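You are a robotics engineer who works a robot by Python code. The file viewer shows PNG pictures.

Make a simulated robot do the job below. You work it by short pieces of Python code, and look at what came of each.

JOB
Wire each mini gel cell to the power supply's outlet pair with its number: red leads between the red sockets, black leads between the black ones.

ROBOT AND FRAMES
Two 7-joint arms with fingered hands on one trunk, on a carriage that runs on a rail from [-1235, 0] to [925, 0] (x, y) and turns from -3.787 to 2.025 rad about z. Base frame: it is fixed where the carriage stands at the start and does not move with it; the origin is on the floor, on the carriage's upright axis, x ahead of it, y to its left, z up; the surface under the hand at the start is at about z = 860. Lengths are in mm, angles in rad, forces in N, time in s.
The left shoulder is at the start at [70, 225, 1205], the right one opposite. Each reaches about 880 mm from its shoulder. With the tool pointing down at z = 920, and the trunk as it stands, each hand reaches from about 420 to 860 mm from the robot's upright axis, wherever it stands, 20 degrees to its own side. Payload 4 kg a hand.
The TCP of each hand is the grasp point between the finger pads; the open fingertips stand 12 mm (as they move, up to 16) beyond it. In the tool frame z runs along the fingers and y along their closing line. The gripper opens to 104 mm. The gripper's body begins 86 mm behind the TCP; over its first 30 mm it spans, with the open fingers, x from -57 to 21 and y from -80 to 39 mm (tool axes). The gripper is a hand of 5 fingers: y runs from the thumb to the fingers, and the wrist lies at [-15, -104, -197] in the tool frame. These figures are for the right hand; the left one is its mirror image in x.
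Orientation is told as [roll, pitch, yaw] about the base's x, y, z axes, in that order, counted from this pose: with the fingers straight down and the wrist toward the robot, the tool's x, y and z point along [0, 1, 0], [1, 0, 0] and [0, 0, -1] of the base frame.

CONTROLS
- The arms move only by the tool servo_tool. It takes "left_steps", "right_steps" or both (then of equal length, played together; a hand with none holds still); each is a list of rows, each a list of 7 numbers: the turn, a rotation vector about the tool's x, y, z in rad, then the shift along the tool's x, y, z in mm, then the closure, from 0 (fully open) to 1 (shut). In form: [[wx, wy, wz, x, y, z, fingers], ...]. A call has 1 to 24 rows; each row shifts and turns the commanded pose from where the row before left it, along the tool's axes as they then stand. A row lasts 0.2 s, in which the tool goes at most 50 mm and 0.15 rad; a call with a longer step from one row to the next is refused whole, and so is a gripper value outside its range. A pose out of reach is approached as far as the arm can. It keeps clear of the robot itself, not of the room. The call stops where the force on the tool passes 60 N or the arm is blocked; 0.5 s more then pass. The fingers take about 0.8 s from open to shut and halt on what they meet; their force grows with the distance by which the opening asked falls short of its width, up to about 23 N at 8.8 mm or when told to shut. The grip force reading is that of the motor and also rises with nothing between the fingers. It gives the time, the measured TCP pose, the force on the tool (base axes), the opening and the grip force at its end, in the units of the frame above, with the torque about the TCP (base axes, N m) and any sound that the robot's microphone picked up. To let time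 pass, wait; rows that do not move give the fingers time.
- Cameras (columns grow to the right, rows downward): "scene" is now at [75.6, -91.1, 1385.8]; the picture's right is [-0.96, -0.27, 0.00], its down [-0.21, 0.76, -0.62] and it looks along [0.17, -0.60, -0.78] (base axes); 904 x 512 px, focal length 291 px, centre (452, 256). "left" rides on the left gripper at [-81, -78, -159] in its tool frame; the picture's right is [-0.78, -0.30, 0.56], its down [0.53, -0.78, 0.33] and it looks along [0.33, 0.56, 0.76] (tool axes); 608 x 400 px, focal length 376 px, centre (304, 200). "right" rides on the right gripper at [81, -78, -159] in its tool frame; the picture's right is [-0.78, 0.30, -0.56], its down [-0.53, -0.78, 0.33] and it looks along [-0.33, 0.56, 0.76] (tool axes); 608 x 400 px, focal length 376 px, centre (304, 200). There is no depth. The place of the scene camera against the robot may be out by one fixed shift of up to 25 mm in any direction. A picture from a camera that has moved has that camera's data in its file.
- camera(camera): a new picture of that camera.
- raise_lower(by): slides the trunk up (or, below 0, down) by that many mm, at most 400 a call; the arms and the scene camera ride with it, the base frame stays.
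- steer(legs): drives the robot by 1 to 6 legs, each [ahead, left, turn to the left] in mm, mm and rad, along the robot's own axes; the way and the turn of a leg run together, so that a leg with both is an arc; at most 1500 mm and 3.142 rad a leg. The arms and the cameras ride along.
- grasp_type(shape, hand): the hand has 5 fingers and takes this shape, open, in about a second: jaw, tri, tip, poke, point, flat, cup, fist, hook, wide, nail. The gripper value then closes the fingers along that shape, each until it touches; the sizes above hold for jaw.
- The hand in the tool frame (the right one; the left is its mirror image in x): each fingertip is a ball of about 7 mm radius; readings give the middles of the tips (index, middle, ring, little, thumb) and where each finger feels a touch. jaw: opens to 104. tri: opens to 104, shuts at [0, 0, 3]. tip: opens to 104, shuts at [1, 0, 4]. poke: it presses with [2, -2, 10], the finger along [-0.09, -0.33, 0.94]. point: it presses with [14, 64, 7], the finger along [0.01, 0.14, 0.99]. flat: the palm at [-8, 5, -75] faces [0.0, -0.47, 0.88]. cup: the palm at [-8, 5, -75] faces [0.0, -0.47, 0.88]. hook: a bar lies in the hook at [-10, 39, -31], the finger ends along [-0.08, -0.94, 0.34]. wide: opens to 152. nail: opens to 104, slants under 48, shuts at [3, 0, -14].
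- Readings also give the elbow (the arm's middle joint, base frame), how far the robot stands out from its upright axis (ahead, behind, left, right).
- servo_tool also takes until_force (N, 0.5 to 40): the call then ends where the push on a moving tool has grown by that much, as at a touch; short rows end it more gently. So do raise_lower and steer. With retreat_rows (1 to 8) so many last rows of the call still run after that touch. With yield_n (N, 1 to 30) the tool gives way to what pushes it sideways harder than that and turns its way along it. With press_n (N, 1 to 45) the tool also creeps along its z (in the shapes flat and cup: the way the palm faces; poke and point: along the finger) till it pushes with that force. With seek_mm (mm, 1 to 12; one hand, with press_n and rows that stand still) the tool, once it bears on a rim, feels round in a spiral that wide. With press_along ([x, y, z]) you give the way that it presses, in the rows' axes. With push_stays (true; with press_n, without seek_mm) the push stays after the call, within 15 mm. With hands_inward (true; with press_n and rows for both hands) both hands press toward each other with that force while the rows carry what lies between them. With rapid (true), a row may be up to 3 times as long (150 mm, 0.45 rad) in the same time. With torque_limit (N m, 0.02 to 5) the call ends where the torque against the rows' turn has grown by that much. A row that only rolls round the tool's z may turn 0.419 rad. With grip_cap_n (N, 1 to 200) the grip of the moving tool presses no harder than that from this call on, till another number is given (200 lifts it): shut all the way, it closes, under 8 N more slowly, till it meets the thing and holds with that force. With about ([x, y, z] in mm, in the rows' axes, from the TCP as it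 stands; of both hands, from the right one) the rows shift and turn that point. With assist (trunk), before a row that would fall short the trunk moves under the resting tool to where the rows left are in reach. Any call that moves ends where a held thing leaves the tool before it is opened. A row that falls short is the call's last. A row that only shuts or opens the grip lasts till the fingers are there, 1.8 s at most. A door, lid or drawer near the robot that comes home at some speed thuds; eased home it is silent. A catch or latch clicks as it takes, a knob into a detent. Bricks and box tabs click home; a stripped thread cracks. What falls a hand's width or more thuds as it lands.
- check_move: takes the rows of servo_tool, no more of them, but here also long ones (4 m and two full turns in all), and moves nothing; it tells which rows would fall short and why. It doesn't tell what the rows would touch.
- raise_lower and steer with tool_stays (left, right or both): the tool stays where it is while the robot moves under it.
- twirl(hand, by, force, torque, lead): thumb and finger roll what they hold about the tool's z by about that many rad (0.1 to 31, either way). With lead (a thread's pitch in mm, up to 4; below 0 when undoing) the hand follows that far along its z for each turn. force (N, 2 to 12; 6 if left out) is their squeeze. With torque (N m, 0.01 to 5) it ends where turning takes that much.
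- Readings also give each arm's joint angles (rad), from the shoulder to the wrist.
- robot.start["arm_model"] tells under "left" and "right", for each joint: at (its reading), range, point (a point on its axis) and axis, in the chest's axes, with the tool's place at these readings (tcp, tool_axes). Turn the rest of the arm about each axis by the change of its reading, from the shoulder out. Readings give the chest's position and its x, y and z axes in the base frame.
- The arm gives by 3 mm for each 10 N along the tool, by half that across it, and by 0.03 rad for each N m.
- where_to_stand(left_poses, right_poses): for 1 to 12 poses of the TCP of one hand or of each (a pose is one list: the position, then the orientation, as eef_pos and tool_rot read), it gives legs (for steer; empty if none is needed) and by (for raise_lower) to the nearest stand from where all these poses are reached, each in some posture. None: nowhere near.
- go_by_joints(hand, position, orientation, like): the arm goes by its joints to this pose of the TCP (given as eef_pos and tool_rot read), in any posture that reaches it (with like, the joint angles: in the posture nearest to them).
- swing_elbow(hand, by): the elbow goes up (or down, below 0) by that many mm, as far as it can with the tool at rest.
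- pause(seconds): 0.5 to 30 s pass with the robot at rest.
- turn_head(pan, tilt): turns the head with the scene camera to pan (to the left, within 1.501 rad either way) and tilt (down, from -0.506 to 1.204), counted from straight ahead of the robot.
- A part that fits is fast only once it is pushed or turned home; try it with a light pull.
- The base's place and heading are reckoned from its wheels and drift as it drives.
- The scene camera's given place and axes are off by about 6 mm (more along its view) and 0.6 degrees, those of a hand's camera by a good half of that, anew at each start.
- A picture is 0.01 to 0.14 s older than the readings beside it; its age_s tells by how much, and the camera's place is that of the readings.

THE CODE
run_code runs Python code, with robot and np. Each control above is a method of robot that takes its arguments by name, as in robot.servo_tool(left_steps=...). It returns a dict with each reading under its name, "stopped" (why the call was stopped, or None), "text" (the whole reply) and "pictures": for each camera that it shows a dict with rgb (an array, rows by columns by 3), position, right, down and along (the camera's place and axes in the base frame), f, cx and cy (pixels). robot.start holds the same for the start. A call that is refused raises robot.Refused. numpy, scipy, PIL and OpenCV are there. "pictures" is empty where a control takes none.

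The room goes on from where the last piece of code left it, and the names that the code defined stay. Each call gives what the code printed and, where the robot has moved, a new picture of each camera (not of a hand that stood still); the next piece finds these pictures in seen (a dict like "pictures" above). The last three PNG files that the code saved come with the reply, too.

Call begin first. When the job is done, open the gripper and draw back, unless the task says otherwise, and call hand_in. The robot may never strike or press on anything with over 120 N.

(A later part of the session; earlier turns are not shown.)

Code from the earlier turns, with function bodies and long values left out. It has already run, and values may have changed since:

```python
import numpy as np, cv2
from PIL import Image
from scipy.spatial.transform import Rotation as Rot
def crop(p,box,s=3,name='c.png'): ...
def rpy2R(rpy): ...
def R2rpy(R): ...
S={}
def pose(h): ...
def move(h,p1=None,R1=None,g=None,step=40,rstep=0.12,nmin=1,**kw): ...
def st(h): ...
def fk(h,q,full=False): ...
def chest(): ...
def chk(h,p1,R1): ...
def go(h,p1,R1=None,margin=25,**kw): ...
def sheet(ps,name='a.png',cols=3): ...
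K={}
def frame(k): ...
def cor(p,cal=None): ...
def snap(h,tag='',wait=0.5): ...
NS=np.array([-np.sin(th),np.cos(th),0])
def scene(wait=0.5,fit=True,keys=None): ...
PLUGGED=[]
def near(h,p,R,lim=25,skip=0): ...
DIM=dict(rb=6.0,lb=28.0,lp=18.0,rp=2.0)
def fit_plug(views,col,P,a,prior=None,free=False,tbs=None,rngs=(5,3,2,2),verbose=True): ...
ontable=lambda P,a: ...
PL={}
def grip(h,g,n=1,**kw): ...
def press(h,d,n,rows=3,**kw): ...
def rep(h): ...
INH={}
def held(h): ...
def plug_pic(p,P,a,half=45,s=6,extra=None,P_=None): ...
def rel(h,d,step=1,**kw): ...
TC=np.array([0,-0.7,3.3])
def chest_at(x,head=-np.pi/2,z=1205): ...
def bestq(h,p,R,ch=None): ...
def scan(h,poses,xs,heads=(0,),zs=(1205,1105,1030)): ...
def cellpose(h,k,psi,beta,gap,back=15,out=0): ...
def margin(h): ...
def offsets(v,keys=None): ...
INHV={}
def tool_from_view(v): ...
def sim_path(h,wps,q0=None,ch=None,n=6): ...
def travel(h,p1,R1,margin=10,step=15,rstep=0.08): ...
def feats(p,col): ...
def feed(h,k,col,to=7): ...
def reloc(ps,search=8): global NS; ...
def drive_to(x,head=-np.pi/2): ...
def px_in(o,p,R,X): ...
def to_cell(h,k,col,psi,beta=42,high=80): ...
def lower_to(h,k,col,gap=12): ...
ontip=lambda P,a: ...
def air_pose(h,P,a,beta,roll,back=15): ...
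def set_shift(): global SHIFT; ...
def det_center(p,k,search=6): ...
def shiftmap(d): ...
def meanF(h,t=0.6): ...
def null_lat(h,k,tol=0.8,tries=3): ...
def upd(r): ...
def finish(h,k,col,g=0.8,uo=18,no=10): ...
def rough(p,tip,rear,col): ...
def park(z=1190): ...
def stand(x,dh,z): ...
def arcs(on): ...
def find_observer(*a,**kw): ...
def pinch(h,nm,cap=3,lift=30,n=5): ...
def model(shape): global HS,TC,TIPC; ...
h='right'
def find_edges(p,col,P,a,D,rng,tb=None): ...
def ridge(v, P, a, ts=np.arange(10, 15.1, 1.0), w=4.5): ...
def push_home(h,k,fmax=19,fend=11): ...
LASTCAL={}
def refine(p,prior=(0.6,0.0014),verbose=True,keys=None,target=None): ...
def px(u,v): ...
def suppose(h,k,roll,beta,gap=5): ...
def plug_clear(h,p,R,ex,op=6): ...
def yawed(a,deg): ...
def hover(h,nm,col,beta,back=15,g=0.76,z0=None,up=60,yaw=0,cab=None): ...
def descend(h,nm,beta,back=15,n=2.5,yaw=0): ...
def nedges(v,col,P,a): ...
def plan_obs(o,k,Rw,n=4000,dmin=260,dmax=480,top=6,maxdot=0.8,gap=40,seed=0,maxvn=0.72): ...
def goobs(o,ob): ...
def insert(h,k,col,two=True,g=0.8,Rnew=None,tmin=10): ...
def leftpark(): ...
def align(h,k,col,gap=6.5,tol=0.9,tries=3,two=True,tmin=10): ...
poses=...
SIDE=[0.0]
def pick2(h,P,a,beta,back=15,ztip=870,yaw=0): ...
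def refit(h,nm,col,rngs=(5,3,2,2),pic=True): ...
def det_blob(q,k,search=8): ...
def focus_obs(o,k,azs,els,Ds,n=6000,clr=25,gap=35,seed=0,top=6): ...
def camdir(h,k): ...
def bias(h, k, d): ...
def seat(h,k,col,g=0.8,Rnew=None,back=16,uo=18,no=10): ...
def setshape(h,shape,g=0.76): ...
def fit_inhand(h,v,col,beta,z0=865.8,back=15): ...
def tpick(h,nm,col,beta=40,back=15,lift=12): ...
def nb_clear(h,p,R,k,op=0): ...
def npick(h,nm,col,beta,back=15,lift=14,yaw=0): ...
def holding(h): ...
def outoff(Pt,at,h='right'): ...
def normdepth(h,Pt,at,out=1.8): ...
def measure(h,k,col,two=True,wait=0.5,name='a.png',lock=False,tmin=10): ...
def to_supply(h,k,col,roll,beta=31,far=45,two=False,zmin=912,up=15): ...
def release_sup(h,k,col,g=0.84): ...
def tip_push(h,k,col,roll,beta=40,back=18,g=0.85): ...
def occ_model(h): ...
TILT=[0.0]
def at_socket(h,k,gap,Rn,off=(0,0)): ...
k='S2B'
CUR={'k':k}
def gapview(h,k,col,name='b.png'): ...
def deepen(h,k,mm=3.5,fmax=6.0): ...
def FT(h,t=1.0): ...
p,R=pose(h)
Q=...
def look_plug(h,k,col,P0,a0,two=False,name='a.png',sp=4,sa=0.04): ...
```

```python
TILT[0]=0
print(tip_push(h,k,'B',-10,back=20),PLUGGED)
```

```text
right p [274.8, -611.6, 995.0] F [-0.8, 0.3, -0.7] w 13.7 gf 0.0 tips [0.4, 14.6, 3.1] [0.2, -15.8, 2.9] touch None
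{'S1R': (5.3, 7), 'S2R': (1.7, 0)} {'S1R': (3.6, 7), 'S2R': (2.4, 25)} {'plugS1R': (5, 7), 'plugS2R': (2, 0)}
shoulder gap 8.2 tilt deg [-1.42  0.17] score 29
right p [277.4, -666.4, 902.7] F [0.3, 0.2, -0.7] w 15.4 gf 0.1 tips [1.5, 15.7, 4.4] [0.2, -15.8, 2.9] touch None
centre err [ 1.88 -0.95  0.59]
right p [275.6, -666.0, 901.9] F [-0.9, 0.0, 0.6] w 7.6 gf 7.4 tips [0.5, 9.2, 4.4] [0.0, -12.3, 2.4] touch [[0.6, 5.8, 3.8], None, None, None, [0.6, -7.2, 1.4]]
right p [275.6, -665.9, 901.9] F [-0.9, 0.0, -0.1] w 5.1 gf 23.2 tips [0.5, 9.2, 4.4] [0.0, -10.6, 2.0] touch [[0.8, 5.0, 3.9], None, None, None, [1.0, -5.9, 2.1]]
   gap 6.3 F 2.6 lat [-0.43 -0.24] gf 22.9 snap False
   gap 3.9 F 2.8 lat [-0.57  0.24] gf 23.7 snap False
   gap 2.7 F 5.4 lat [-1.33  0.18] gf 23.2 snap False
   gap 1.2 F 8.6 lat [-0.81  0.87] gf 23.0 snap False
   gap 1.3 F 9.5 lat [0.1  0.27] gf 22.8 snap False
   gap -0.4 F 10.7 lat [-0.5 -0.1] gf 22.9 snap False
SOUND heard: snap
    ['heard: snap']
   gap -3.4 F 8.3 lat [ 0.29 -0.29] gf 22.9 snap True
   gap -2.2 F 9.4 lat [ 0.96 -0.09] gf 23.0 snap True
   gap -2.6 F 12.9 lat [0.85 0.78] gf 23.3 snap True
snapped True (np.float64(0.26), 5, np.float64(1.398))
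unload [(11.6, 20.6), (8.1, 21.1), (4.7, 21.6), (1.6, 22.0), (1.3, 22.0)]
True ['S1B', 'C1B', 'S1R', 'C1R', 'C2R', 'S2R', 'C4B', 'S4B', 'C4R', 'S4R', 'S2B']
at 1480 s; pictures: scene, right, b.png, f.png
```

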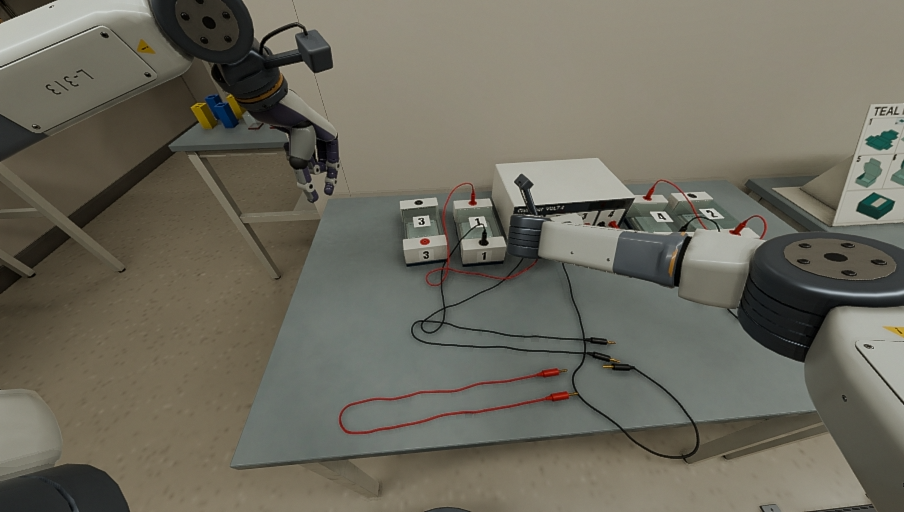

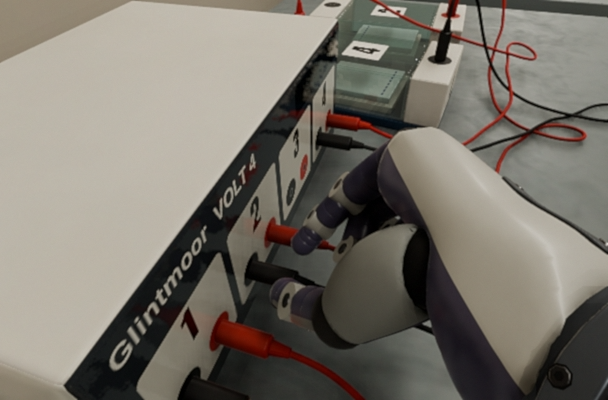

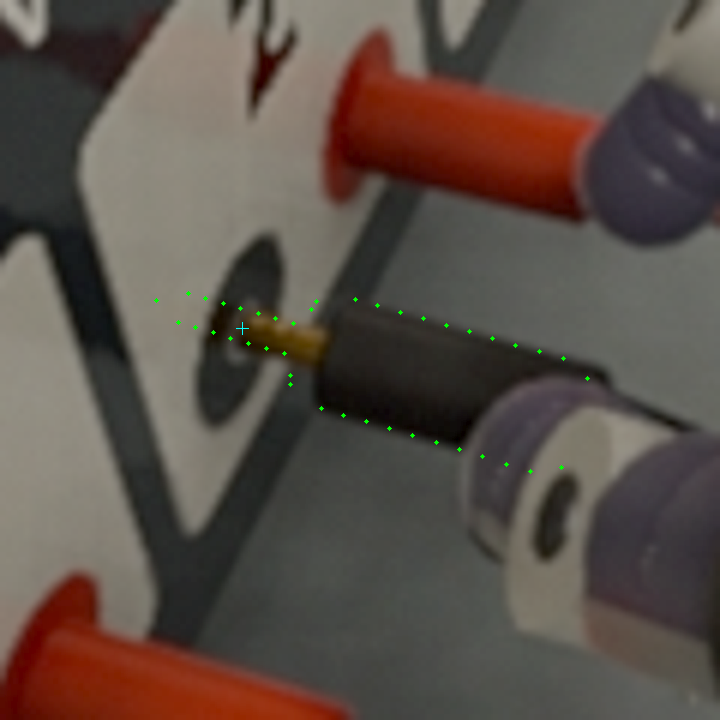

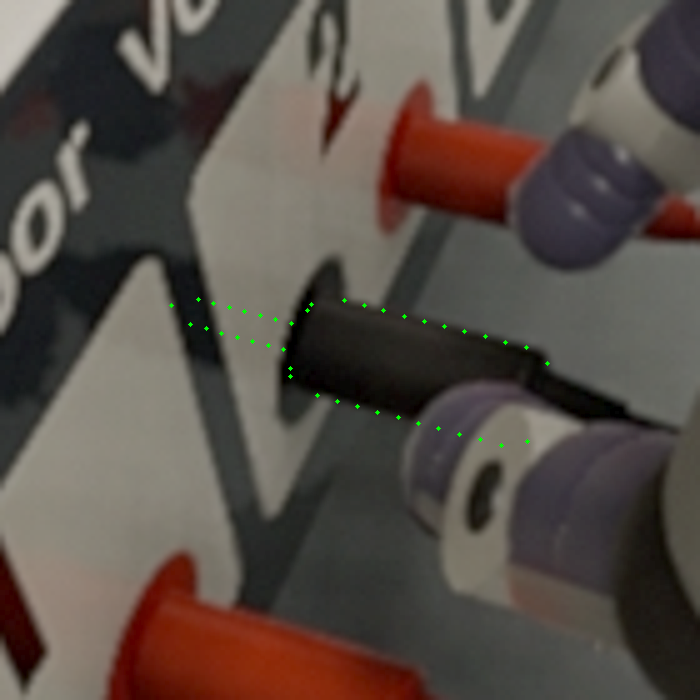

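```python
import inspect
h='right'
rel(h,NS*25+np.array([0,0,55]),step=10); st(h); st('left')
sc=scene(); Image.fromarray(sc['rgb']).resize((1808,1024),Image.BICUBIC).save('a.png')
```

```text
right [277.3, -640.8, 973.9] [0.699, -0.175, -3.105] F [-0.8, 0.1, 0.6] w 16.3 gf 0.0 q [1.58, 0.222, -1.89, 1.436, -2.543, 1.56, -0.398] elb [184.6, -282.7, 1192.3]
left [734.3, -555.5, 1128.9] [0.003, 0.294, -1.929] F [0.5, 0.1, -0.2] w 22.8 gf 0.0 q [2.046, 1.225, -1.655, 1.941, -1.522, 1.588, -2.424] elb [1029.3, -368.5, 1253.9]
scene fit 6 0.08 [-0.71  0.69  1.14]
at 1482 s; pictures: scene, right, a.png
```

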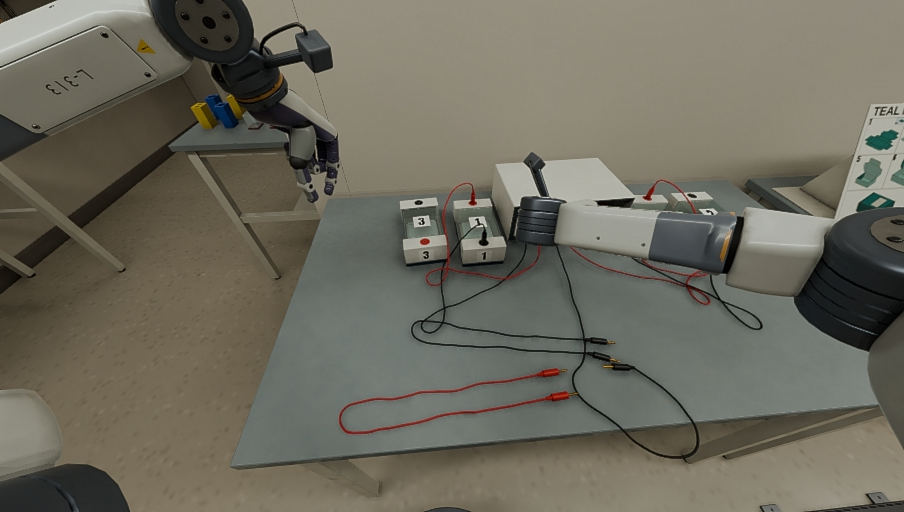

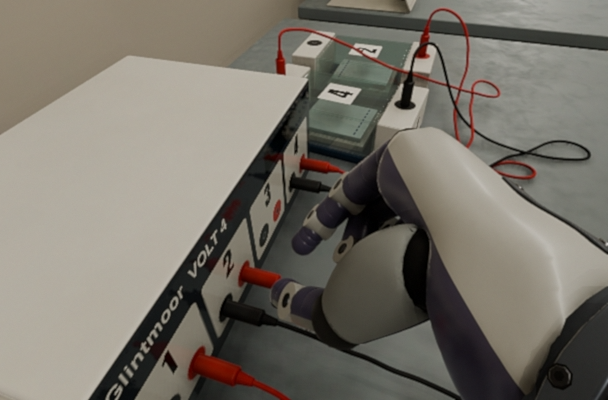

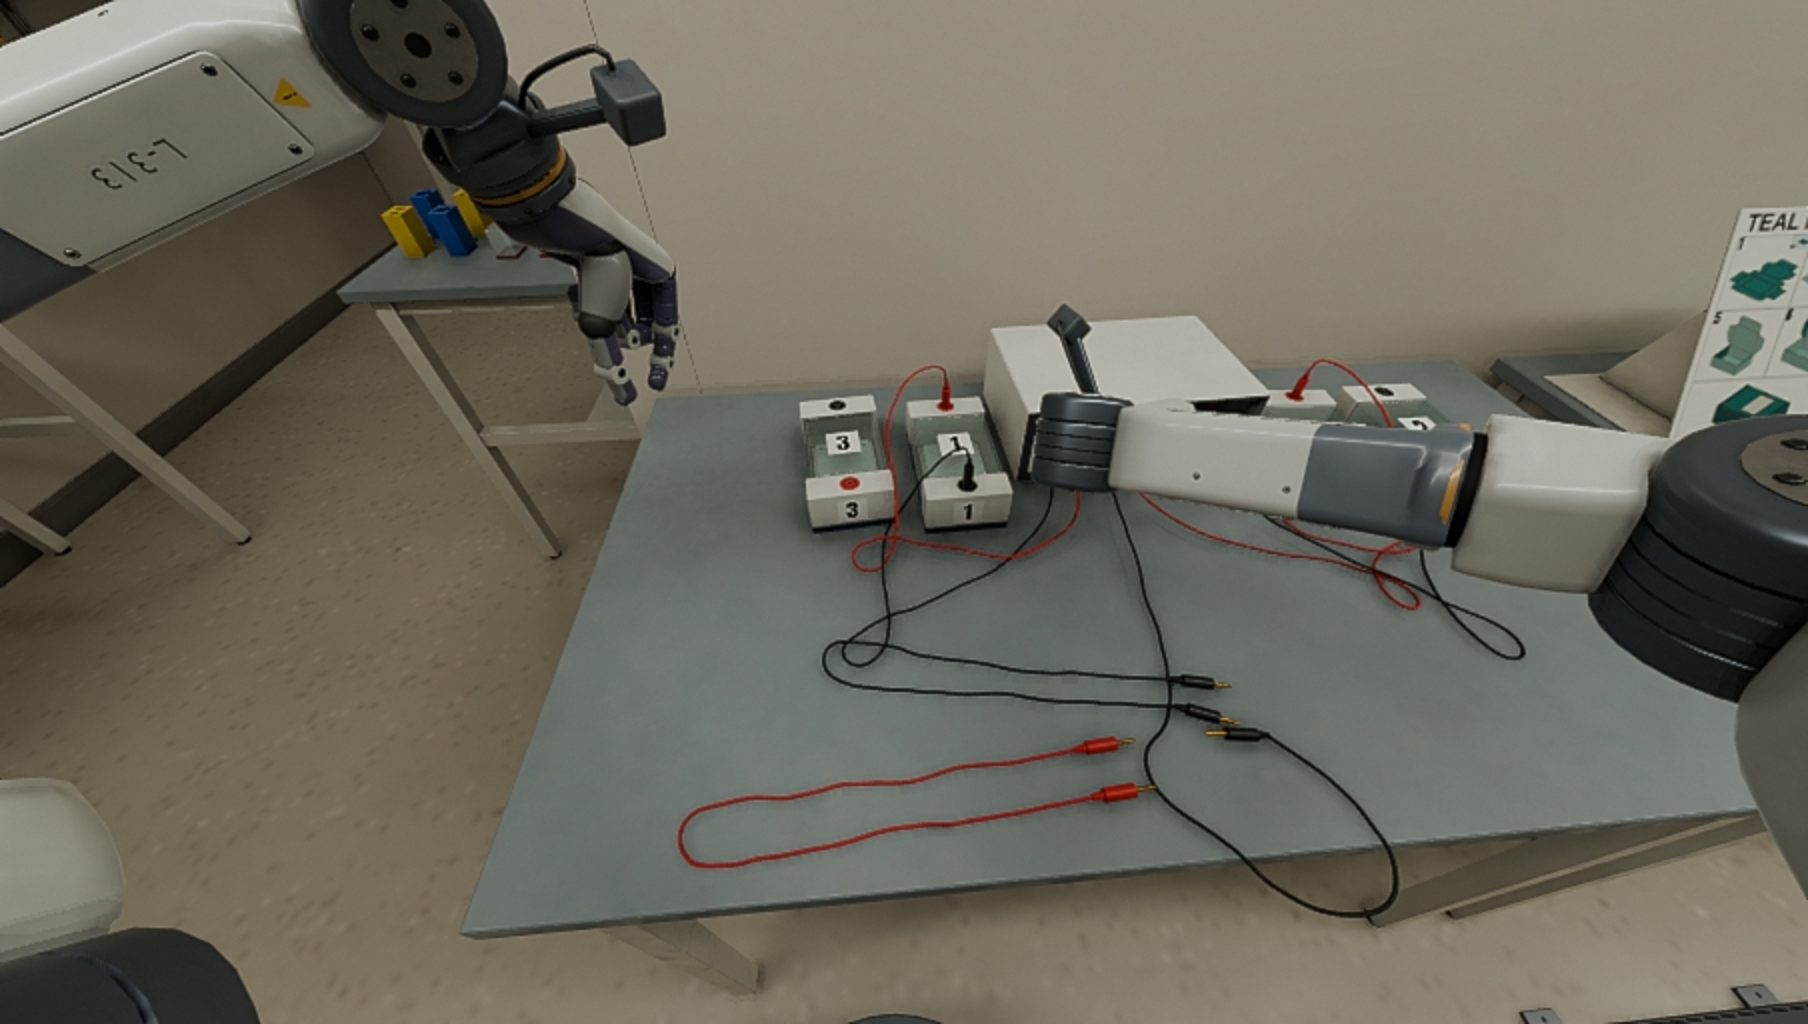

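```python
crop(sc,(520,320,680,420),s=8,name='c.png')
PL['c1']=rough(sc,(603,366.5),(630,367.5),'k' if False else 'black') if False else PL['c1']
```

```text
at 1482 s; pictures: c.png
```

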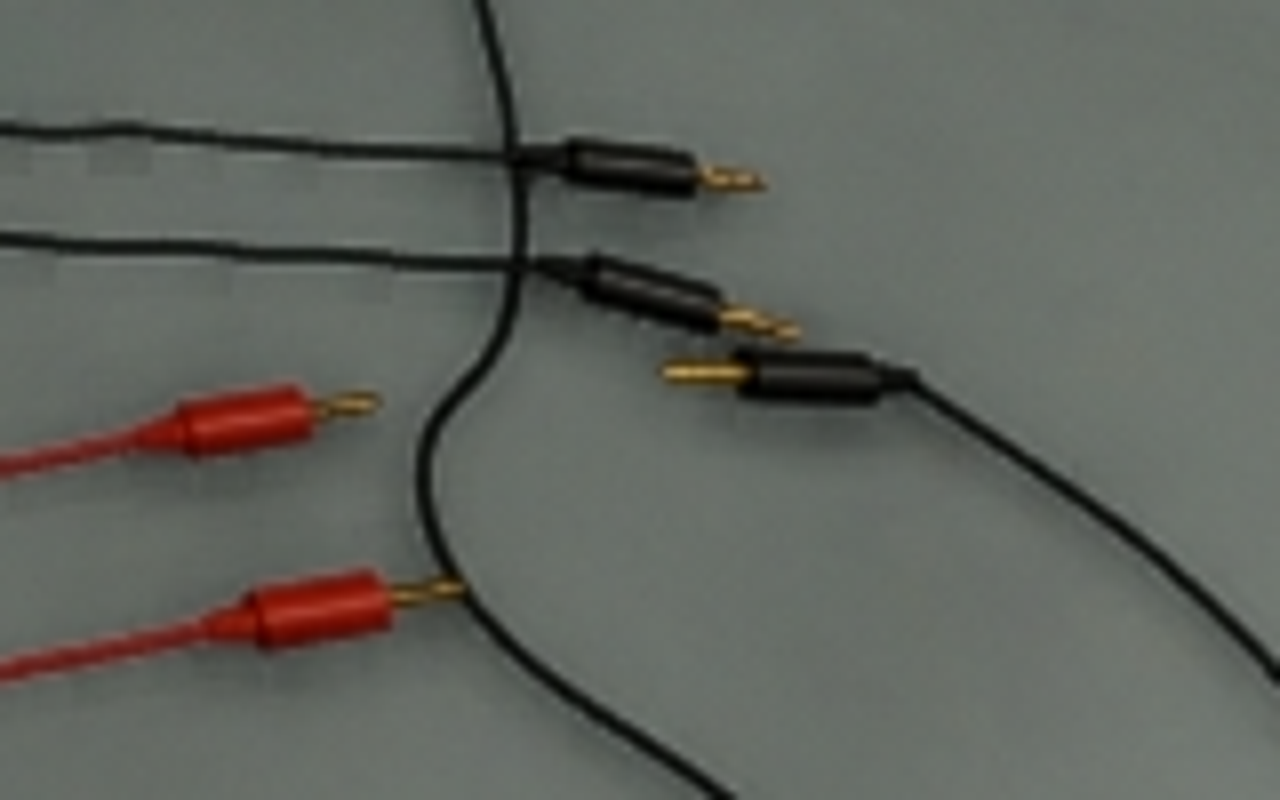

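```python
def c2s(x,y,box=(520,320),s=8): return (box[0]+x/s,box[1]+y/s)
PL['c1']=rough(sc,c2s(664,372),c2s(880,378),'B')
PL['b_near']=rough(sc,c2s(802,332),c2s(585,277),'B')
PL['b_far']=rough(sc,c2s(768,182),c2s(565,160),'B')
PL['r_far']=rough(sc,c2s(382,402),c2s(182,430),'R')
PL['r_near']=rough(sc,c2s(470,587),c2s(252,620),'R')
model('nail');SIDE[0]=0
for back in (15,19,22.5):
  for op in (6,2):
    p1,R1=pick2(h,*PL['c1'],30,back,868);print(back,op,p1,R2rpy(R1),plug_clear(h,p1,R1,'c1',op=op))
print(bestq(h,p1,R1)[:2])
model('tip')
```

```text
plug [ 259.57 -354.86  865.79] [ 0.99 -0.12  0.  ] edges 43 / 43 med 0.13 px 
plug [ 259.7  -369.83  865.82] [-0.93  0.38  0.  ] edges 43 / 43 med 0.13 px 
plug [ 250.96 -403.01  865.8 ] [-0.98  0.2  -0.  ] edges 43 / 43 med 0.17 px 
plug [ 361.3  -354.92  865.78] [-1.   -0.07 -0.  ] edges 43 / 43 med 0.18 px 
plug [ 357.98 -314.9   865.78] [-1.   -0.07 -0.  ] edges 43 / 43 med 0.12 px 
15 6 [ 249.72 -353.89  854.55] [ 0.52  0.   -1.69] {'b_near': (np.float64(-4.1), 0), 'b_far': (np.float64(12.7), 3)}
15 2 [ 249.72 -353.89  854.55] [ 0.52  0.   -1.69] {'b_near': (np.float64(-6.8), 0), 'b_far': (np.float64(13.4), 13)}
19 6 [ 245.75 -353.41  854.55] [ 0.52  0.   -1.69] {'b_near': (np.float64(-3.1), 0), 'b_far': (np.float64(12.8), 3)}
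19 2 [ 245.75 -353.41  854.55] [ 0.52  0.   -1.69] {'b_near': (np.float64(-5.8), 0), 'b_far': (np.float64(14.3), 3)}
22.5 6 [ 242.28 -352.99  854.55] [ 0.52  0.   -1.69] {'b_near': (np.float64(-1.1), 0), 'b_far': (np.float64(13.3), 2)}
22.5 2 [ 242.28 -352.99  854.55] [ 0.52  0.   -1.69] {'b_near': (np.float64(-2.8), 0), 'b_far': (np.float64(14.8), 3)}
(np.float64(0.4492468943252206), array([ 1.29,  1.28, -1.85,  2.06, -2.03,  0.33, -2.24]))
at 1482 s; pictures: none, as the robot has not moved
```

```python
p,R=pose(h)
r=go(h,p+NS*70+[0,0,30],margin=10,step=20)
setshape(h,'nail',0.815); SIDE[0]=1.8
v=hover(h,'c1','B',30,back=23.5,g=0.815); st(h)
```

```text
clear {'table': (4, 7)} {'b_near': (np.float64(-1.3), 0), 'b_far': (np.float64(14.7), 3)}
path score 0.28 via [(array([ 242.31, -549.18,  963.41]), array([ 0.55,  0.05, -2.46]))]
(no landmarks in right view)
plug [ 259.26 -356.15  865.8 ] [ 0.99 -0.12 -0.  ] edges 37 / 43 med 0.26 px 
margin (np.float64(0.38), 3, np.float64(0.293))
right [240.6, -351.7, 879.1] [0.528, 0.002, -1.688] F [0.2, -0.4, -0.1] w 18.6 gf 0.0 q [1.646, 1.276, -2.185, 2.1, -1.969, 0.293, -2.217] elb [15.5, 17.9, 1193.1]
at 1494 s; pictures: scene, right, h.png
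```

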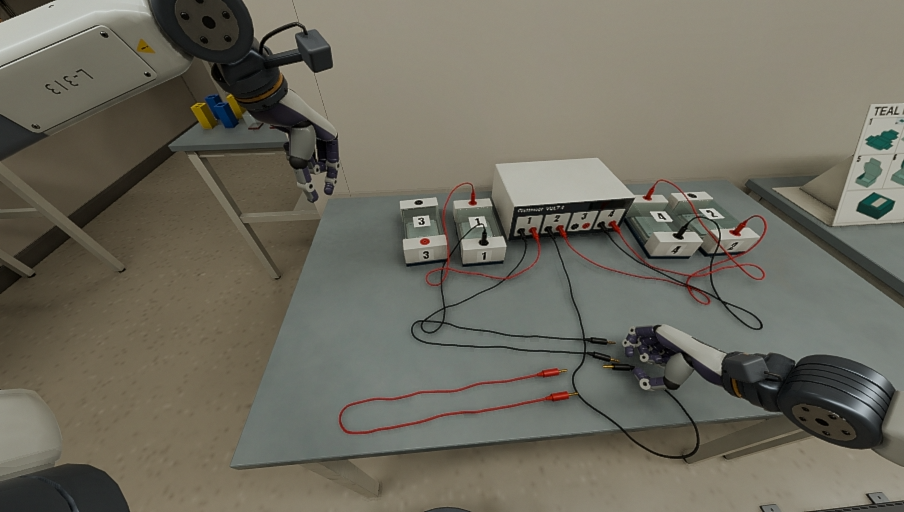

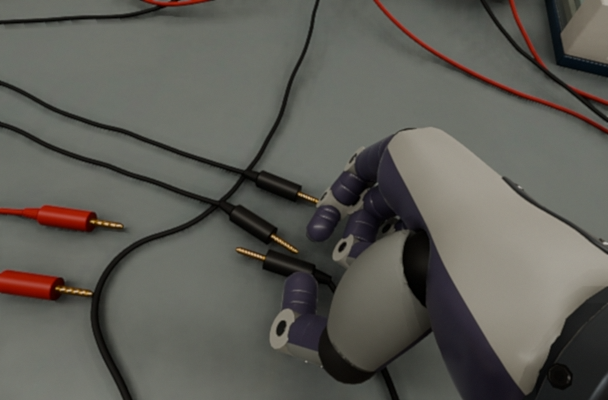

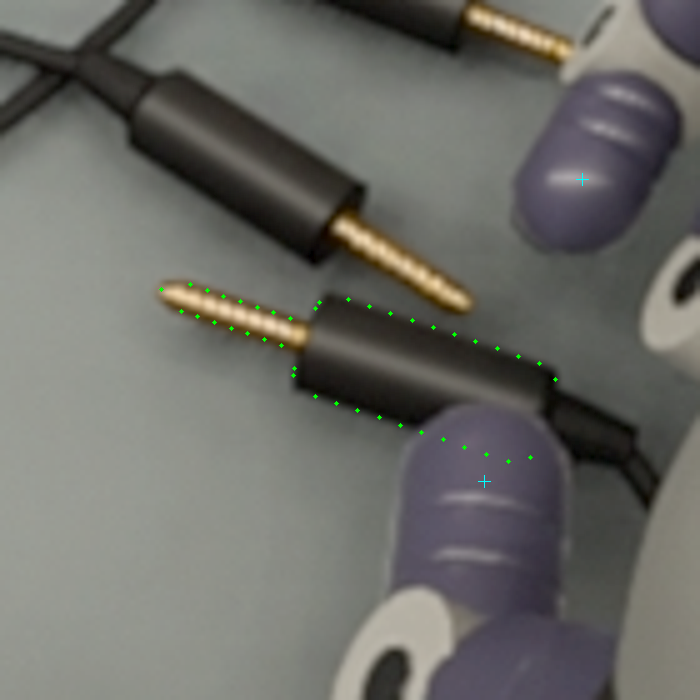

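```python
PL['b_near']=fit_plug([v],'B',*PL['b_near'],ontable,rngs=(5,3,2,2))
ok=npick(h,'c1','B',30,back=23.5);print(ok)
```

```text
plug [ 259.49 -370.96  865.83] [-0.93  0.37 -0.  ] edges 43 / 43 med 0.19 px 
right p [242.2, -352.7, 853.9] F [-0.4, 0.6, 2.5] w 19.7 gf 0.0 tips [2.3, 17.3, -13.9] [3.5, -17.8, -15.1] touch [None, None, None, None, [-1.5, -19.8, -8.5]]
want [ 241.21 -352.3   856.56]
tips z [867.2, 868.5]
right p [242.2, -352.7, 853.4] F [0.1, 0.3, 2.7] w 8.0 gf 3.5 tips [3.9, 9.6, -14.4] [2.7, -13.2, -16.3] touch [[1.8, 6.0, -12.8], None, None, None, [2.4, -8.2, -13.3]]
(no landmarks in right view)
edges 33
in hand [21.8  -2.06 -0.69] [ 0.86 -0.02  0.5 ] out 2.0 back 23.4
right p [241.4, -352.2, 866.3] F [-0.6, 0.3, -0.4] w 6.6 gf 3.5 tips [3.8, 9.0, -13.8] [3.1, -13.6, -15.4] touch [[1.5, 3.9, -12.9], None, None, None, [2.3, -7.0, -12.3]]
True
at 1503 s; pictures: scene, right, p.png
```

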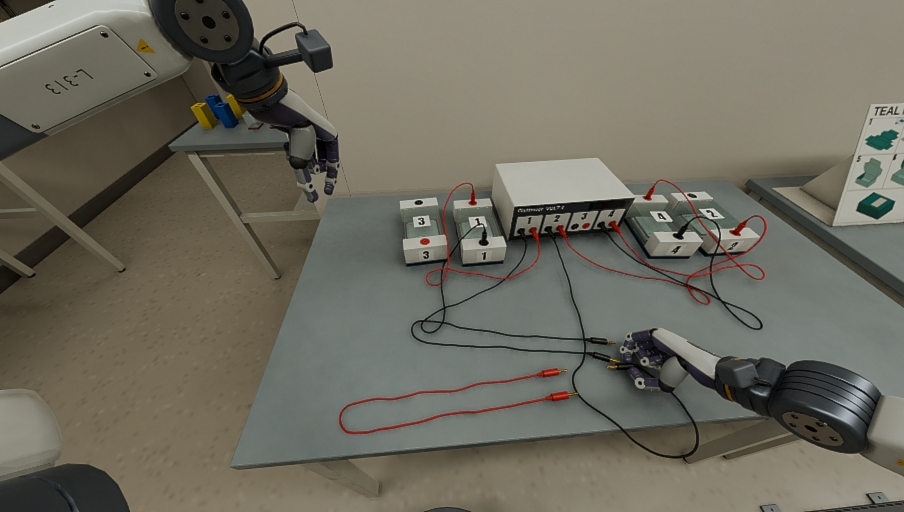

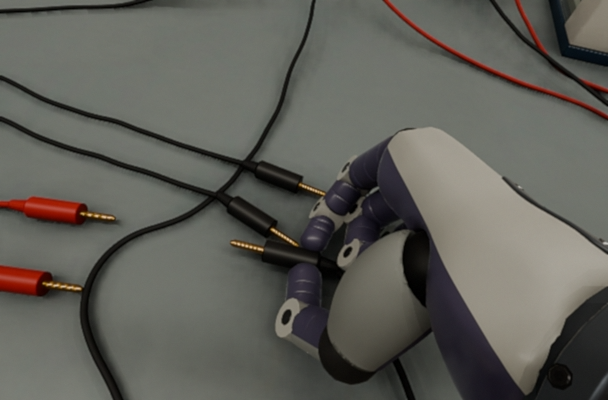

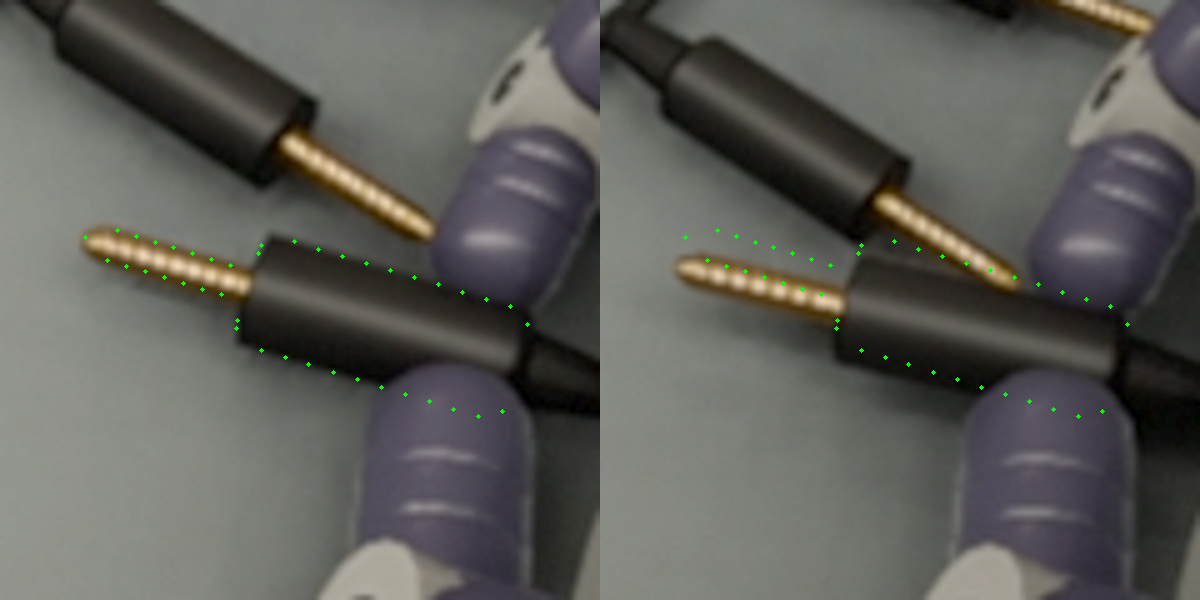

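```python
INHV[h]=normdepth(h,*INHV[h]);INH[h]=INHV[h]
poses=[pick2(h,np.array([150,-470,865.8]),np.array([1,-0.3,0]),30,15,870),pick2(h,np.array([150,-480,865.8]),np.array([1,-1,0]),30,15,870),cellpose(h,'C2B',105,31,10),cellpose(h,'C2B',105,31,100)]
scan(h,poses,xs=(-50,50,150,250),heads=(0,-0.2),zs=(1205,1130))
```

```text
Traceback (most recent call last):
  File "code192", line 2, in <module>
    poses=[pick2(h,np.array([150,-470,865.8]),np.array([1,-0.3,0]),30,15,870),pick2(h,np.array([150,-480,865.8]),np.array([1,-1,0]),30,15,870),cellpose(h,'C2B',105,31,10),cellpose(h,'C2B',105,31,100)]
                                                                              ~~~~~^^^^^^^^^^^^^^^^^^^^^^^^^^^^^^^^^^^^^^^^^^^^^^^^^^^^^^^^^^^
  File "code143", line 5, in pick2
    a=np.array([a[0],a[1],0]);a/=np.linalg.norm(a);c=P-a*back;a2=yawed(a,yaw)
                              ^^^^^^^^^^^^^^^^^^^^
numpy._core._exceptions._UFuncOutputCastingError: Cannot cast ufunc 'divide' output from dtype('float64') to dtype('int64') with casting rule 'same_kind'
at 1503 s; pictures: none, as the robot has not moved
```

```python
poses=[pick2(h,np.array([150,-470,865.8]),np.array([1,-0.3,0]),30,15,870),pick2(h,np.array([150,-480,865.8]),np.array([1.,-1,0]),30,15,870),cellpose(h,'C2B',105,31,10),cellpose(h,'C2B',105,31,100)]
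scan(h,poses,xs=(-50,50,150,250),heads=(0,-0.2),zs=(1205,1130))
```

```text
z 1205 dh 0 [' 0.25  0.09  0.82  0.88', ' 0.11  0.34  0.80  0.93', '-1.00  0.30  0.54  0.71', '-1.00  0.06 -1.00 -1.00']
   z 1205 dh -0.2 [' 0.14 -1.00  0.38  0.48', ' 0.14  0.17 -1.00  0.50', ' 0.03  0.30 -1.00 -1.00', ' 0.01  0.12 -1.00 -1.00']
   z 1130 dh 0 [' 0.34  0.10  0.88  0.90', ' 0.29  0.35  0.91  0.95', ' 0.16  0.35  0.69  0.73', ' 0.13  0.18 -1.00 -1.00']
   z 1130 dh -0.2 [' 0.14 -1.00  0.47  0.50', ' 0.32  0.18  0.47  0.53', ' 0.22  0.43 -1.00 -1.00', ' 0.21  0.30 -1.00 -1.00']
at 1503 s; pictures: none, as the robot has not moved
```

```python
for xs in (0,50,100):
  ch=chest_at(xs,-np.pi/2,1130)
  for P,ang in (((150,-480),-10),((100,-480),-10),((50,-440),-10),((50,-440),-35),((100,-480),-35)):
    a=yawed(np.array([1.,0,0]),ang);p0,R0=pick2(h,np.r_[P,865.8],a,30,15,870)
    m,q,pts=bestq(h,p0,R0,ch)
    if q is None: print(xs,P,ang,'none');continue
    pe,Re=cellpose(h,'C2B',105,31,100)
    pm=np.array([60,-560,1080.])
    wps=[(p0,R0),(p0+[0,0,100],R0),(pm,Re),(pe,Re)]
    w,cl,q2=sim_path(h,wps,q0=q,ch=ch,n=10)
    print(xs,P,ang,round(m,2),q,round(w,2),q2)
```

```text
0 (150, -480) -10 0.31 [ 1.56  0.13 -1.91  1.93 -2.55  1.24 -0.69] 0.05 [ 1.96  0.46 -2.4   1.03 -2.77 -0.63 -2.76]
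0 (100, -480) -10 0.25 [ 1.53  0.3  -1.89  2.05 -2.61  1.24 -0.74] 0.05 [ 1.96  0.46 -2.4   1.03 -2.77 -0.63 -2.76]
0 (50, -440) -10 0.17 [ 1.49  0.45 -1.89  2.26 -2.69  1.32 -0.73] 0.05 [ 1.96  0.46 -2.4   1.03 -2.77 -0.63 -2.76]
0 (50, -440) -35 0.32 [ 1.66  0.14 -2.03  2.19 -2.44  1.63 -0.15] 0.05 [ 1.96  0.46 -2.4   1.03 -2.77 -0.63 -2.76]
0 (100, -480) -35 0.44 [ 1.62  0.05 -1.96  1.97 -2.41  1.57 -0.27] 0.05 [ 1.96  0.46 -2.4   1.03 -2.77 -0.63 -2.76]
50 (150, -480) -10 0.25 [ 1.53  0.3  -1.89  2.05 -2.61  1.24 -0.74] 0.06 [ 1.95  0.53 -2.4   0.98 -2.8  -0.73 -2.77]
50 (100, -480) -10 0.21 [ 1.47  0.47 -1.84  2.14 -2.66  1.23 -0.83] 0.06 [ 1.95  0.53 -2.4   0.98 -2.8  -0.73 -2.77]
50 (50, -440) -10 0.12 [ 1.4   0.65 -1.83  2.34 -2.74  1.28 -0.86] 0.06 [ 1.95  0.53 -2.4   0.98 -2.8  -0.73 -2.77]
50 (50, -440) -35 0.2 [ 1.67  0.29 -2.08  2.31 -2.52  1.61 -0.16] 0.04 [ 1.95  0.53 -2.4   0.98 -2.8  -0.73 -2.77]
50 (100, -480) -35 0.37 [ 1.58  0.22 -1.95  2.1  -2.5   1.59 -0.32] 0.05 [ 1.95  0.53 -2.4   0.98 -2.8  -0.73 -2.77]
100 (150, -480) -10 0.21 [ 1.47  0.47 -1.84  2.14 -2.66  1.23 -0.83] 0.02 [ 1.92  0.58 -2.41  0.9  -2.83 -0.84 -2.78]
100 (100, -480) -10 0.18 [ 1.4   0.65 -1.78  2.22 -2.68  1.19 -0.95] 0.02 [ 1.92  0.58 -2.41  0.9  -2.83 -0.84 -2.78]
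100 (50, -440) -10 0.11 [ 1.25  0.86 -1.68  2.4  -2.75  1.22 -1.04] 0.02 [ 1.92  0.58 -2.41  0.9  -2.83 -0.84 -2.78]
100 (50, -440) -35 0.11 [ 1.61  0.51 -2.06  2.4  -2.64  1.61 -0.29] 0.02 [ 1.92  0.58 -2.41  0.9  -2.83 -0.84 -2.78]
100 (100, -480) -35 0.31 [ 1.64  0.35 -2.03  2.21 -2.53  1.53 -0.3 ] 0.02 [ 1.92  0.58 -2.41  0.9  -2.83 -0.84 -2.78]
at 1503 s; pictures: none, as the robot has not moved
```

```python
def fkw(h,q,ch=None):
    c,C=ch or chest();P,Rr,pts,axs=fk(h,q,True);return c+C@P,C@Rr
ch=chest_at(50,-np.pi/2,1130)
a=yawed(np.array([1.,0,0]),-35);p0,R0=pick2(h,np.array([120,-480,865.8]),a,30,15,870)
qa=bestq(h,p0+[0,0,120],R0,ch)[1];pe,Re=cellpose(h,'C2B',105,31,100);qb=bestq(h,pe,Re,ch)[1];print(qa,qb)
Pt,at=TC+np.array([.866,0,.5])*15,np.array([.866,0,.5])
for t in np.linspace(0,1,9):
    p,R=fkw(h,qa+(qb-qa)*t,ch);print(round(t,2),p,R2rpy(R),'pin',R@at,'z',R[:,2],near(h,p,R,lim=40))
```

```text
[ 1.85  0.19 -1.77  2.11 -2.16  1.61 -0.39] [ 1.41  0.63 -1.16  0.98 -1.03  0.9   1.  ]
0.0 [ 112.64 -473.13  976.57] [ 0. -0. -0.] pin [ 0.82 -0.57 -0.  ] z [ 0.41 -0.29 -0.87] {}
0.12 [ 117.04 -505.87  980.93] [ 0.21 -0.24 -0.3 ] pin [ 0.62 -0.78  0.08] z [ 0.55 -0.28 -0.79] {}
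0.25 [ 114.62 -542.26  988.69] [ 0.51 -0.39 -0.69] pin [ 0.35 -0.94  0.05] z [ 0.66 -0.33 -0.67] {}
0.38 [ 103.31 -582.44  998.68] [ 0.86 -0.41 -1.14] pin [ 0.04 -1.   -0.07] z [ 0.71 -0.43 -0.56] {}
0.5 [  81.08 -625.75 1009.39] [ 1.18 -0.28 -1.57] pin [-0.22 -0.93 -0.28] z [ 0.69 -0.56 -0.46] {}
0.62 [  46.28 -670.66 1019.2 ] [ 1.41 -0.04 -1.94] pin [-0.39 -0.75 -0.53] z [ 0.6  -0.69 -0.41] {'plugC4B': (37, 4)}
0.75 [  -2.23 -714.92 1026.59] [ 1.55  0.26 -2.25] pin [-0.41 -0.49 -0.77] z [ 0.47 -0.78 -0.4 ] {}
0.88 [ -64.95 -755.67 1030.35] [ 1.6   0.61 -2.54] pin [-0.27 -0.21 -0.94] z [ 0.34 -0.83 -0.45] {}
1.0 [-141.73 -789.6  1029.62] [ 1.54  0.96 -2.9 ] pin [-0.    0.02 -1.  ] z [ 0.22 -0.83 -0.52] {}
at 1503 s; pictures: none, as the robot has not moved
```

```python
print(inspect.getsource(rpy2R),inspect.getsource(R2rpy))
R0=np.array([[0,1,0],[1,0,0],[0,0,-1.]]).T
print(R2rpy(pose(h)[1]),S[h+'_tool_rot'],pose(h)[1])
import dis,types
# which globals do the helpers use
used=set()
def gl(c):
    for i in dis.get_instructions(c):
        if i.opname=='LOAD_GLOBAL':used.add(i.argval)
    for k in c.co_consts:
        if isinstance(k,types.CodeType):gl(k)
for n,f in list(globals().items()):
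    if isinstance(f,types.FunctionType) and f.__globals__ is globals():gl(f.__code__)
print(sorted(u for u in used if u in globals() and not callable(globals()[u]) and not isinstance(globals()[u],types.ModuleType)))
```

```text
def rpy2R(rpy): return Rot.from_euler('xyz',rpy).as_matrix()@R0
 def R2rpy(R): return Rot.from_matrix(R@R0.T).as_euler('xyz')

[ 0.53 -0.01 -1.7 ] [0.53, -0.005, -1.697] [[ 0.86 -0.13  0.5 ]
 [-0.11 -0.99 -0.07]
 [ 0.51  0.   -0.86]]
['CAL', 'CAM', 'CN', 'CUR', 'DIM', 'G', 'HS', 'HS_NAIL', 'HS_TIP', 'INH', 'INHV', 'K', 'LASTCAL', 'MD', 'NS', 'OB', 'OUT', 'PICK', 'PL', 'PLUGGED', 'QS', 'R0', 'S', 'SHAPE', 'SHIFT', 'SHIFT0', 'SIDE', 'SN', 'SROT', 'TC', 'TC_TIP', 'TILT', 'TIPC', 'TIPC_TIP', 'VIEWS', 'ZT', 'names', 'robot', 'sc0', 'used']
at 1503 s; pictures: none, as the robot has not moved
```

```python
p,R=pose(h)
rel(h,[0,0,8],step=6); rel(h,[-45,0,0],step=8); rep(h)
a=yawed(np.array([1.,0,0]),-33);pa,Ra=pick2(h,np.array([135,-470,865.8]),a,30,23.5,870)
print(pa,chk(h,pa+[0,0,18],Ra)[:200])
if holding(h):
    r=go(h,pa+[0,0,18],Ra,margin=3,step=9,rstep=0.05);rep(h);print(margin(h))
```

```text
right p [197.0, -351.4, 873.7] F [0.0, 0.8, -1.4] w 5.4 gf 4.0 tips [3.0, 8.9, -13.4] [3.3, -12.7, -14.9] touch [[3.3, 3.9, -11.1], None, None, None, [1.9, -6.8, -12.5]]
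[ 120.45 -458.64  856.55] every row is in reach
right fingertips at the last pose, as now bent (base frame): [[112.0, -465.0, 888.0], [93.0, -437.0, 919.0], [79.0, -426.0, 917.0], [69.0, -419.0, 917.0], [122.0, -447.0, 890.0]]
right p [119.8, -459.4, 875.0] F [-0.1, 0.9, 1.3] w 5.4 gf 4.1 tips [3.0, 8.9, -13.4] [3.3, -12.7, -14.9] touch [[3.2, 3.7, -11.6], None, None, None, [2.0, -6.7, -13.5]]
(np.float64(0.65), 3, np.float64(0.419))
at 1509 s; pictures: scene, right
```

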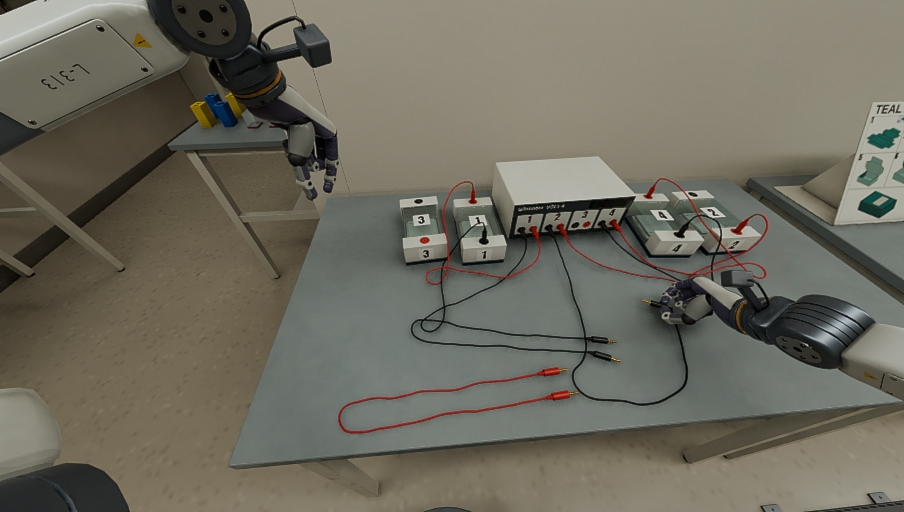

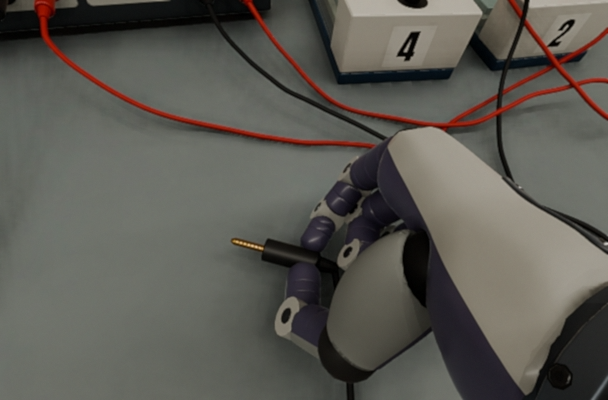

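```python
rel(h,[0,0,-16],step=4); press(h,[0,0,-1],1.5,rows=5); rep(h)
Pp,ap=held(h);print(Pp,ap)
grip(h,0.8);rep(h);rel(h,[0,0,22],step=6)
PL['c1']=(np.r_[Pp[:2],865.8],np.r_[ap[:2],0]/np.linalg.norm(ap[:2]))
v=refit(h,'c1','B')
rel(h,[0,0,120],step=25);st(h)
```

```text
right p [119.7, -460.4, 854.6] F [-0.4, -0.3, 0.0] w 5.4 gf 4.3 tips [3.0, 8.9, -13.4] [3.3, -12.7, -14.9] touch [[2.8, 4.3, -11.3], None, None, None, [1.7, -6.3, -13.3]]
[ 136.39 -468.67  866.28] [ 0.85 -0.52 -0.  ]
right p [119.8, -460.5, 854.7] F [-0.7, -0.9, -0.2] w 21.4 gf 0.0 tips [1.8, 17.7, -14.5] [3.3, -18.9, -15.1] touch None
(no landmarks in right view)
plug [ 136.97 -468.78  865.79] [ 0.85 -0.52 -0.01] edges 36 / 43 med 0.27 px 
right [119.9, -462.0, 997.3] [0.523, 0.001, -2.146] F [0.3, 0.2, 0.2] w 21.0 gf 0.0 q [1.712, 1.213, -1.859, 1.855, -1.881, 0.646, -1.939] elb [13.7, -6.9, 1210.8]
at 1517 s; pictures: scene, right, h.png
```

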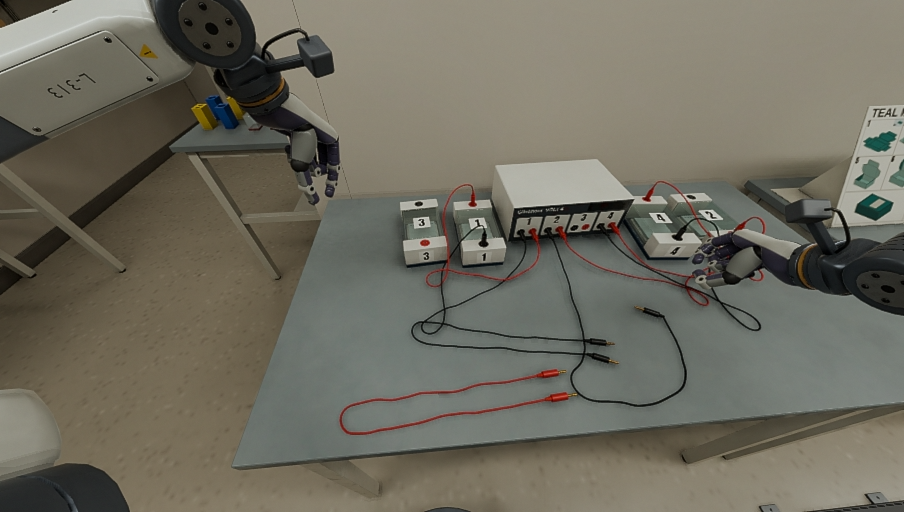

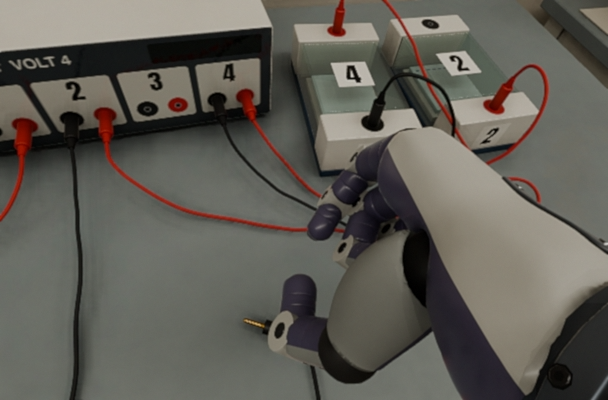

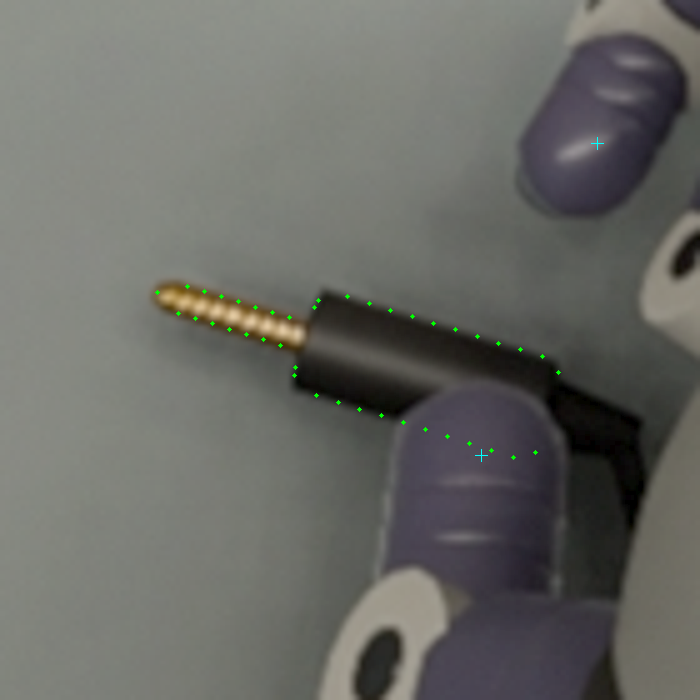

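```python
c,C=chest();hd=S['robot x, y, heading'][2];t=c+C@np.array([470,-220,0]);t[2]=1110
arcs(True)
try:r=travel(h,t,rpy2R([0.3,0.1,hd-0.4]),margin=30,step=35,rstep=0.13)
finally:arcs(False)
st(h)
if r is not None:
    stand(50,0,1130);LASTCAL.clear();st(h);st('left')
```

```text
path score 0.29 via []
right [220.1, -360.1, 1111.3] [0.298, 0.094, -2.332] F [-0.8, -0.2, 0.2] w 21.0 gf 0.0 q [2.018, 1.185, -1.693, 2.293, -1.799, 1.395, -1.494] elb [23.0, -3.5, 1261.8]
drive None [46.5, 0.7, -1.566]
trunk None [46.0, 0.5, 1130.0]
right [-175.0, -468.1, 1110.7] [0.299, 0.1, -1.968] F [0.1, 0.4, 0.2] w 21.0 gf 0.0 q [2.14, 1.127, -1.607, 2.183, -1.623, 1.51, -1.569] elb [-477.5, -211.0, 1221.7]
left [376.0, -467.4, 1128.9] [0.002, 0.293, -1.565] F [-0.2, 0.5, 0.4] w 22.8 gf 0.1 q [2.154, 1.154, -1.616, 1.829, -1.438, 1.71, -2.457] elb [572.8, -201.1, 1217.7]
at 1527 s; pictures: scene, right, left
```

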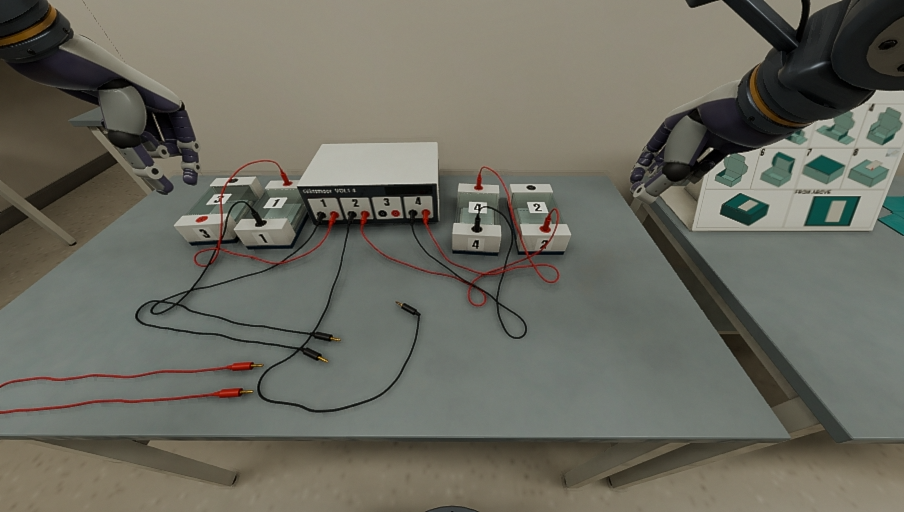

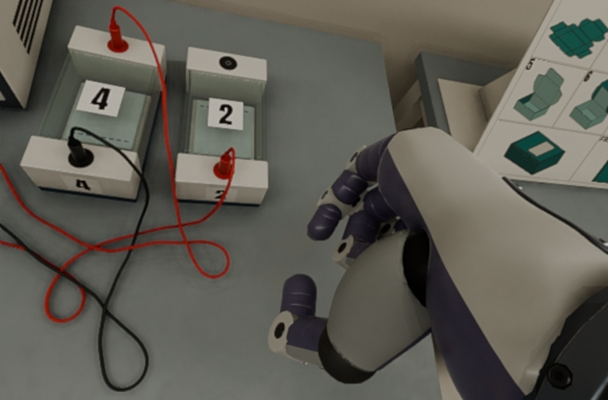

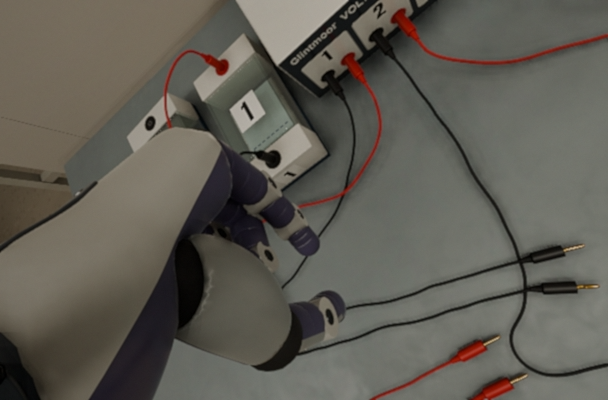

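```python
v0=snap(h);v2=snap('left',wait=0)
SIDE[0]=0
pa,Ra=pick2(h,*PL['c1'],30,15,870)
arcs(True)
try:r=travel(h,pa+[0,0,140],Ra,margin=20,step=35,rstep=0.13)
finally:arcs(False)
st(h);v1=snap(h)
print(offsets(cor(v0)),offsets(cor(v1)),offsets(cor(v2)))
reloc([v0,v1,v2]);print(offsets(cor(v0)),offsets(cor(v1)),offsets(cor(v2)));print(K['C2B'],PL['c1'])
```

```text
path score 0.28 via []
right [127.1, -466.9, 993.5] [0.524, -0.002, -2.128] F [0.4, 0.3, 0.8] w 21.0 gf 0.0 q [1.887, 0.162, -1.744, 2.093, -2.124, 1.588, -0.435] elb [-212.2, -394.8, 1231.3]
{'C2B': [1.3, -2.6]} {'C2B': [-1.2, -1.4], 'S3B': [-1.1, 0.4], 'S3R': [-0.9, 0.4]} {'C3B': [-0.4, -0.9]}
reloc 5 [-0.07 -1.1   1.59] rms 0.03
reloc 5 [-0.    0.01  0.03] rms 0.03
{'C2B': [1.2, -0.9]} {'C2B': [-1.2, 0.3], 'S3B': [-0.9, -0.6], 'S3R': [-0.8, -0.7]} {'C3B': [-0.5, -0.4]}
[-145.55 -778.4   919.79] (array([ 136.52, -470.02,  865.79]), array([ 0.85, -0.52, -0.01]))
at 1531 s; pictures: scene, right
```

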